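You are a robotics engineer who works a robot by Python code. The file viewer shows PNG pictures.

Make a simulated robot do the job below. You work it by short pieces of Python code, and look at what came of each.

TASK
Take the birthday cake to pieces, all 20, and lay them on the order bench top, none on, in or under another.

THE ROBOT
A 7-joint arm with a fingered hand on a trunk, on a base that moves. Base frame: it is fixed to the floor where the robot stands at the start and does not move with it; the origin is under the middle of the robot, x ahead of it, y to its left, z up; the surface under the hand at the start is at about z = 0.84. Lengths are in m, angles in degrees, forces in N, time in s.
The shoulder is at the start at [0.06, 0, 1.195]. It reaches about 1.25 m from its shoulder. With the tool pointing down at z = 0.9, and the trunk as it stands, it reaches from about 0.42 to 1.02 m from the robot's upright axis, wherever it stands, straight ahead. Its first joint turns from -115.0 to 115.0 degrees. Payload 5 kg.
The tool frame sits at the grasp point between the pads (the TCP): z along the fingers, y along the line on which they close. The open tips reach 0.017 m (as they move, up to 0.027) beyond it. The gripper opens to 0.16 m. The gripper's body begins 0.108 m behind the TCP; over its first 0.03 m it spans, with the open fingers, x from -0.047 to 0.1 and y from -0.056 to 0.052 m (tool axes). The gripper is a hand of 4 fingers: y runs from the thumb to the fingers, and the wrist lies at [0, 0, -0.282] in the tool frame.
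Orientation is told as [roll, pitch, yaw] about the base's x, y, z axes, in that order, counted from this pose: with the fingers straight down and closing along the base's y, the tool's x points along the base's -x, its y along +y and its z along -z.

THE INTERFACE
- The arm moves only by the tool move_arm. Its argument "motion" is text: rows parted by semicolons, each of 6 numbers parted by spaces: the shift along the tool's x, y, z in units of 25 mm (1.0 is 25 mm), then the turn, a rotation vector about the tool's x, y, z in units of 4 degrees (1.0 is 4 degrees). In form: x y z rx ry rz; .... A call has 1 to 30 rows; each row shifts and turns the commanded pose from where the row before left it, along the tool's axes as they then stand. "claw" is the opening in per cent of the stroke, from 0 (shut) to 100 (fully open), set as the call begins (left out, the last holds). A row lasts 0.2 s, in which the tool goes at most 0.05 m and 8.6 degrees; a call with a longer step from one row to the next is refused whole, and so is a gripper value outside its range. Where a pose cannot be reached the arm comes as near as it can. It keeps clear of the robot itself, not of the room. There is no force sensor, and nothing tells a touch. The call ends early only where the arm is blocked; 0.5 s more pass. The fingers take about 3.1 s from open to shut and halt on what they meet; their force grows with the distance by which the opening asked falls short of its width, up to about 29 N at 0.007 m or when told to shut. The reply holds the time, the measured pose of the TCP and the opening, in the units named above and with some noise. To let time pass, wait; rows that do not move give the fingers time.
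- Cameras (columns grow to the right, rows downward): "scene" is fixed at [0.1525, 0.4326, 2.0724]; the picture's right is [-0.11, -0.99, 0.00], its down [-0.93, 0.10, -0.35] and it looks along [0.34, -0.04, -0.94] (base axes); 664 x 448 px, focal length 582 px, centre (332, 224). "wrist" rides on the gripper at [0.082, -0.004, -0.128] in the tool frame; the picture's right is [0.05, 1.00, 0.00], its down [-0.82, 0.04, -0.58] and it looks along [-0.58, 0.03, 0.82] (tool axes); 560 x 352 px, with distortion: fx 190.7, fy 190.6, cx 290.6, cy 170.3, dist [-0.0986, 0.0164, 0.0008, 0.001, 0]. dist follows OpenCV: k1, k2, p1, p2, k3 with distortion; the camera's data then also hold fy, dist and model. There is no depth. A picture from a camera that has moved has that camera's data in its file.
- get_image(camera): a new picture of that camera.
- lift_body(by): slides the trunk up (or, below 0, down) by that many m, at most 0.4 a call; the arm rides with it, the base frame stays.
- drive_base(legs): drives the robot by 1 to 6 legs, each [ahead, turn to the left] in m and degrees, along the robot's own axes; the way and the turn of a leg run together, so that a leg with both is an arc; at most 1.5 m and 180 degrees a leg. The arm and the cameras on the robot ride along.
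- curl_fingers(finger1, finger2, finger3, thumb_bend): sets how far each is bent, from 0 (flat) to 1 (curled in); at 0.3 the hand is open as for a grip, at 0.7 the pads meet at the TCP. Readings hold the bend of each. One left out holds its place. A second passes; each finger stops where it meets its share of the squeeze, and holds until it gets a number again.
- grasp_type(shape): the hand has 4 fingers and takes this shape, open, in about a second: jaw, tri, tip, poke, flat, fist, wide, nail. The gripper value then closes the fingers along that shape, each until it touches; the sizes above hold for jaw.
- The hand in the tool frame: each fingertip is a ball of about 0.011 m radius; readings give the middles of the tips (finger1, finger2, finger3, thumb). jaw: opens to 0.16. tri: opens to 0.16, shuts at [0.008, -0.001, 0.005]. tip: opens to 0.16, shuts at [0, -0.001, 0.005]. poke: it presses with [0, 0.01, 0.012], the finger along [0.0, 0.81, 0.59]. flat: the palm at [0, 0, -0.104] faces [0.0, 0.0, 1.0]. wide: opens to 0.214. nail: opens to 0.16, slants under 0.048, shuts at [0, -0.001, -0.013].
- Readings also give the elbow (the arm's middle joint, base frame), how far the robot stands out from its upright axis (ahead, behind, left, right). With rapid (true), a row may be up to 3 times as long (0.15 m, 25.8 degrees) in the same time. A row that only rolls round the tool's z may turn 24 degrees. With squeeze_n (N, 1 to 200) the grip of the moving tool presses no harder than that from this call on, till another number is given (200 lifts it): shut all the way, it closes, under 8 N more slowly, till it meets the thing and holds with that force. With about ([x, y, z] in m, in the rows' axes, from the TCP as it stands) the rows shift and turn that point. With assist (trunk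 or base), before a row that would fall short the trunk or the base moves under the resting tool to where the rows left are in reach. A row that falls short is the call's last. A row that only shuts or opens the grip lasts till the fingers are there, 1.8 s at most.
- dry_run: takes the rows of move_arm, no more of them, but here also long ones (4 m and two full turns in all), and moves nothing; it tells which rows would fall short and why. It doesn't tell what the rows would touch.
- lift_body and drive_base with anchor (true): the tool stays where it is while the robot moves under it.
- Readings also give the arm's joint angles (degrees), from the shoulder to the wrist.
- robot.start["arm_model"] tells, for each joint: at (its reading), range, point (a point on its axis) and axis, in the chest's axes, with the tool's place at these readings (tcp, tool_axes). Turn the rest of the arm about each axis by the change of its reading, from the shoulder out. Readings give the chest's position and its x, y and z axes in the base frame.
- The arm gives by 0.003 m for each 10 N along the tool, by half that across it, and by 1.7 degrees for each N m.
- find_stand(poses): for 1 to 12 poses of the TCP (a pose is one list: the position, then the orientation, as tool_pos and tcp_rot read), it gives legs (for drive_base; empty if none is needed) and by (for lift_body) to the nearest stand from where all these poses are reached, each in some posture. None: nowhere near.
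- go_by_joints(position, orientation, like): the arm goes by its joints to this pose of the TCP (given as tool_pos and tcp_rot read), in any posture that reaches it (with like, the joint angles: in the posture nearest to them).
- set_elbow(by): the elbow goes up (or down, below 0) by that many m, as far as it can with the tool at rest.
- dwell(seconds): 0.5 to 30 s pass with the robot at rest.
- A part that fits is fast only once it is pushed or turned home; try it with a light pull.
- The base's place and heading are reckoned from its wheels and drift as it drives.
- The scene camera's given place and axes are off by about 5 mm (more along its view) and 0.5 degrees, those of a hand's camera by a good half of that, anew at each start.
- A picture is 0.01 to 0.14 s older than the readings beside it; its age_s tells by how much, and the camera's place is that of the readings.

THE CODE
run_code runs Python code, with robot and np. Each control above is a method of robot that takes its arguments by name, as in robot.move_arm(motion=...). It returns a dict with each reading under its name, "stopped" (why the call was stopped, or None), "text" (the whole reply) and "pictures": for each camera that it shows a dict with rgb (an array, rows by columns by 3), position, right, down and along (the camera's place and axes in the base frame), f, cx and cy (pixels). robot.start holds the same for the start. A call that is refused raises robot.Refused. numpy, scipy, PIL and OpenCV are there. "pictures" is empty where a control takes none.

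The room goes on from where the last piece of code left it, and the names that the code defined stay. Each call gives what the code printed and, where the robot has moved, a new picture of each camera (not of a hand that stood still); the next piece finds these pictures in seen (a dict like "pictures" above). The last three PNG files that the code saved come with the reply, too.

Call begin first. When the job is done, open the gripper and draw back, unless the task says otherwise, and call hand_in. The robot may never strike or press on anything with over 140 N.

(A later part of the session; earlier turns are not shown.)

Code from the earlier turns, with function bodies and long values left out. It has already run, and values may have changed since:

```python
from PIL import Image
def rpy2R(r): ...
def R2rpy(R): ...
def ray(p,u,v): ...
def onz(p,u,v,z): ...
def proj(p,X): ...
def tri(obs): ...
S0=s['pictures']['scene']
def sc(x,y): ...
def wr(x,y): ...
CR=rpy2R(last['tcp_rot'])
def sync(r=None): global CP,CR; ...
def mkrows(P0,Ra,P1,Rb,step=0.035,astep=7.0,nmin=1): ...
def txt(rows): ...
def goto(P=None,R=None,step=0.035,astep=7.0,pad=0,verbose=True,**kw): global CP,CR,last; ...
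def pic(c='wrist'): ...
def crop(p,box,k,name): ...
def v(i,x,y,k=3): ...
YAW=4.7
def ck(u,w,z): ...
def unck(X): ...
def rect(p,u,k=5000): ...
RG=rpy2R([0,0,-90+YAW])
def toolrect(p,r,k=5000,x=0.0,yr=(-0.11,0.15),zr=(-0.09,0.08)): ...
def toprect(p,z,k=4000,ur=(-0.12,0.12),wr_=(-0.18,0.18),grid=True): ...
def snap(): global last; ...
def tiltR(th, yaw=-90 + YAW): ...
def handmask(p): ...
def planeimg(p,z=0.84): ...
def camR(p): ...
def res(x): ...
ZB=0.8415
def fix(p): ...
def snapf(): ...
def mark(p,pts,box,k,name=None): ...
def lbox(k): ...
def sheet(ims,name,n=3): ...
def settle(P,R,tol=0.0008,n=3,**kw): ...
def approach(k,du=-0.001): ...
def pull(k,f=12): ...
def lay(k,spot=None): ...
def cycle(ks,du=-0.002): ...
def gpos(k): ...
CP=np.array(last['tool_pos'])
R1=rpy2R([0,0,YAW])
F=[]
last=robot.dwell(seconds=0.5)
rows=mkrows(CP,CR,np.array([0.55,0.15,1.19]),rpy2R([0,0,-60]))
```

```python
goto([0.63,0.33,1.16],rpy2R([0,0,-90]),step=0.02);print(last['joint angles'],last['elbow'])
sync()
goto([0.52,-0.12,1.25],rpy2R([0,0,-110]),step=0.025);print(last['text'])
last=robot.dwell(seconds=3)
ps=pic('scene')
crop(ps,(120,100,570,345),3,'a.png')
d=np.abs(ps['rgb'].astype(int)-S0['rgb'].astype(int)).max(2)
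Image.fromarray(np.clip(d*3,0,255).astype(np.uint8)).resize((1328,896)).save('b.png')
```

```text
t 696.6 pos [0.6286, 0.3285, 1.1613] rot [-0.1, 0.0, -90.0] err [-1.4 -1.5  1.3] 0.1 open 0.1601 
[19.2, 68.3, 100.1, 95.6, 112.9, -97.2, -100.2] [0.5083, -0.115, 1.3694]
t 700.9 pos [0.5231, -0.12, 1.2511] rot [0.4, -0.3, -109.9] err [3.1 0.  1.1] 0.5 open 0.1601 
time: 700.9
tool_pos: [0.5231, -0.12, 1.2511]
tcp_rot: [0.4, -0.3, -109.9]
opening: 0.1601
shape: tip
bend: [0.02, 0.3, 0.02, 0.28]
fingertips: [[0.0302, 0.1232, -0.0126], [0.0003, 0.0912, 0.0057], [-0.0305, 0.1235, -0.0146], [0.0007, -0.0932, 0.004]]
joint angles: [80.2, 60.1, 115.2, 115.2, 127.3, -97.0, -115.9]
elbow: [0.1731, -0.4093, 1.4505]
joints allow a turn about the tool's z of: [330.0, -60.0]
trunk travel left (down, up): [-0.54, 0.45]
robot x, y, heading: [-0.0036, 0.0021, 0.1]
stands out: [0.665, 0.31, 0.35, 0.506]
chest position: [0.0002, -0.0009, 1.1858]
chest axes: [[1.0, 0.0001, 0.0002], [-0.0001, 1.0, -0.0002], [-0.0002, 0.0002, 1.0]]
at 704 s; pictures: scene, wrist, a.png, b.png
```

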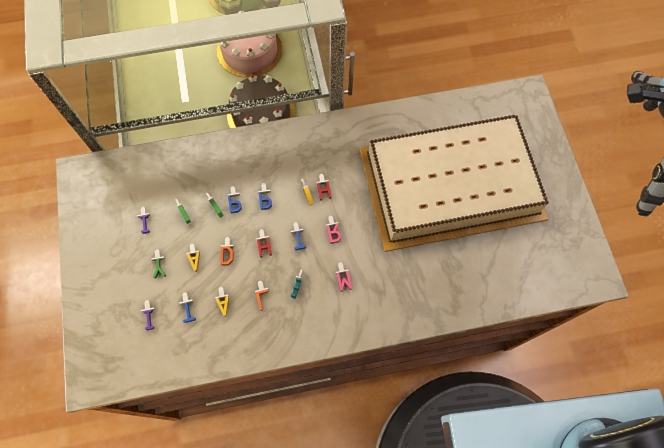

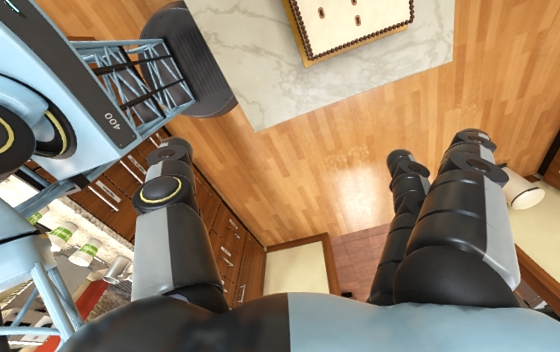

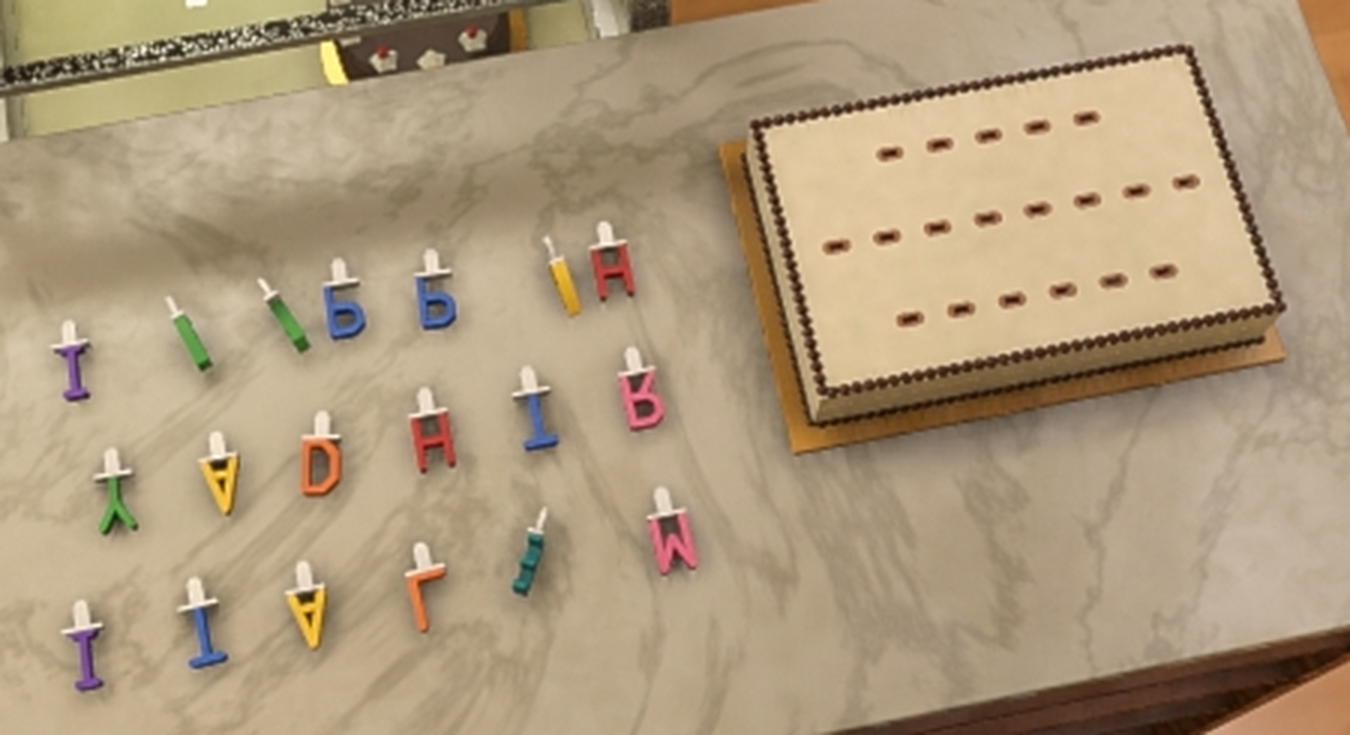

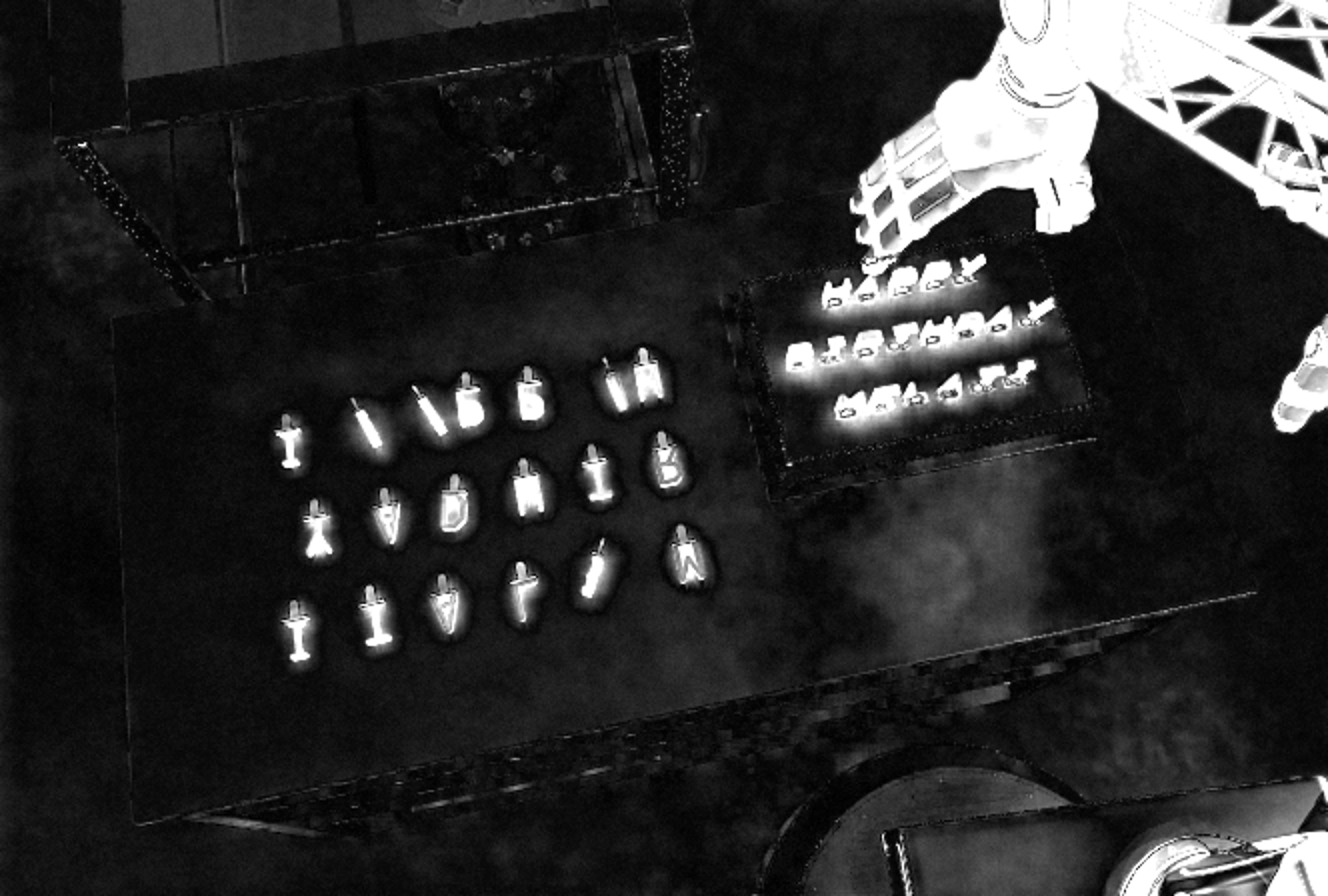

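Request:
hand_in()

```text
Handed in.
```

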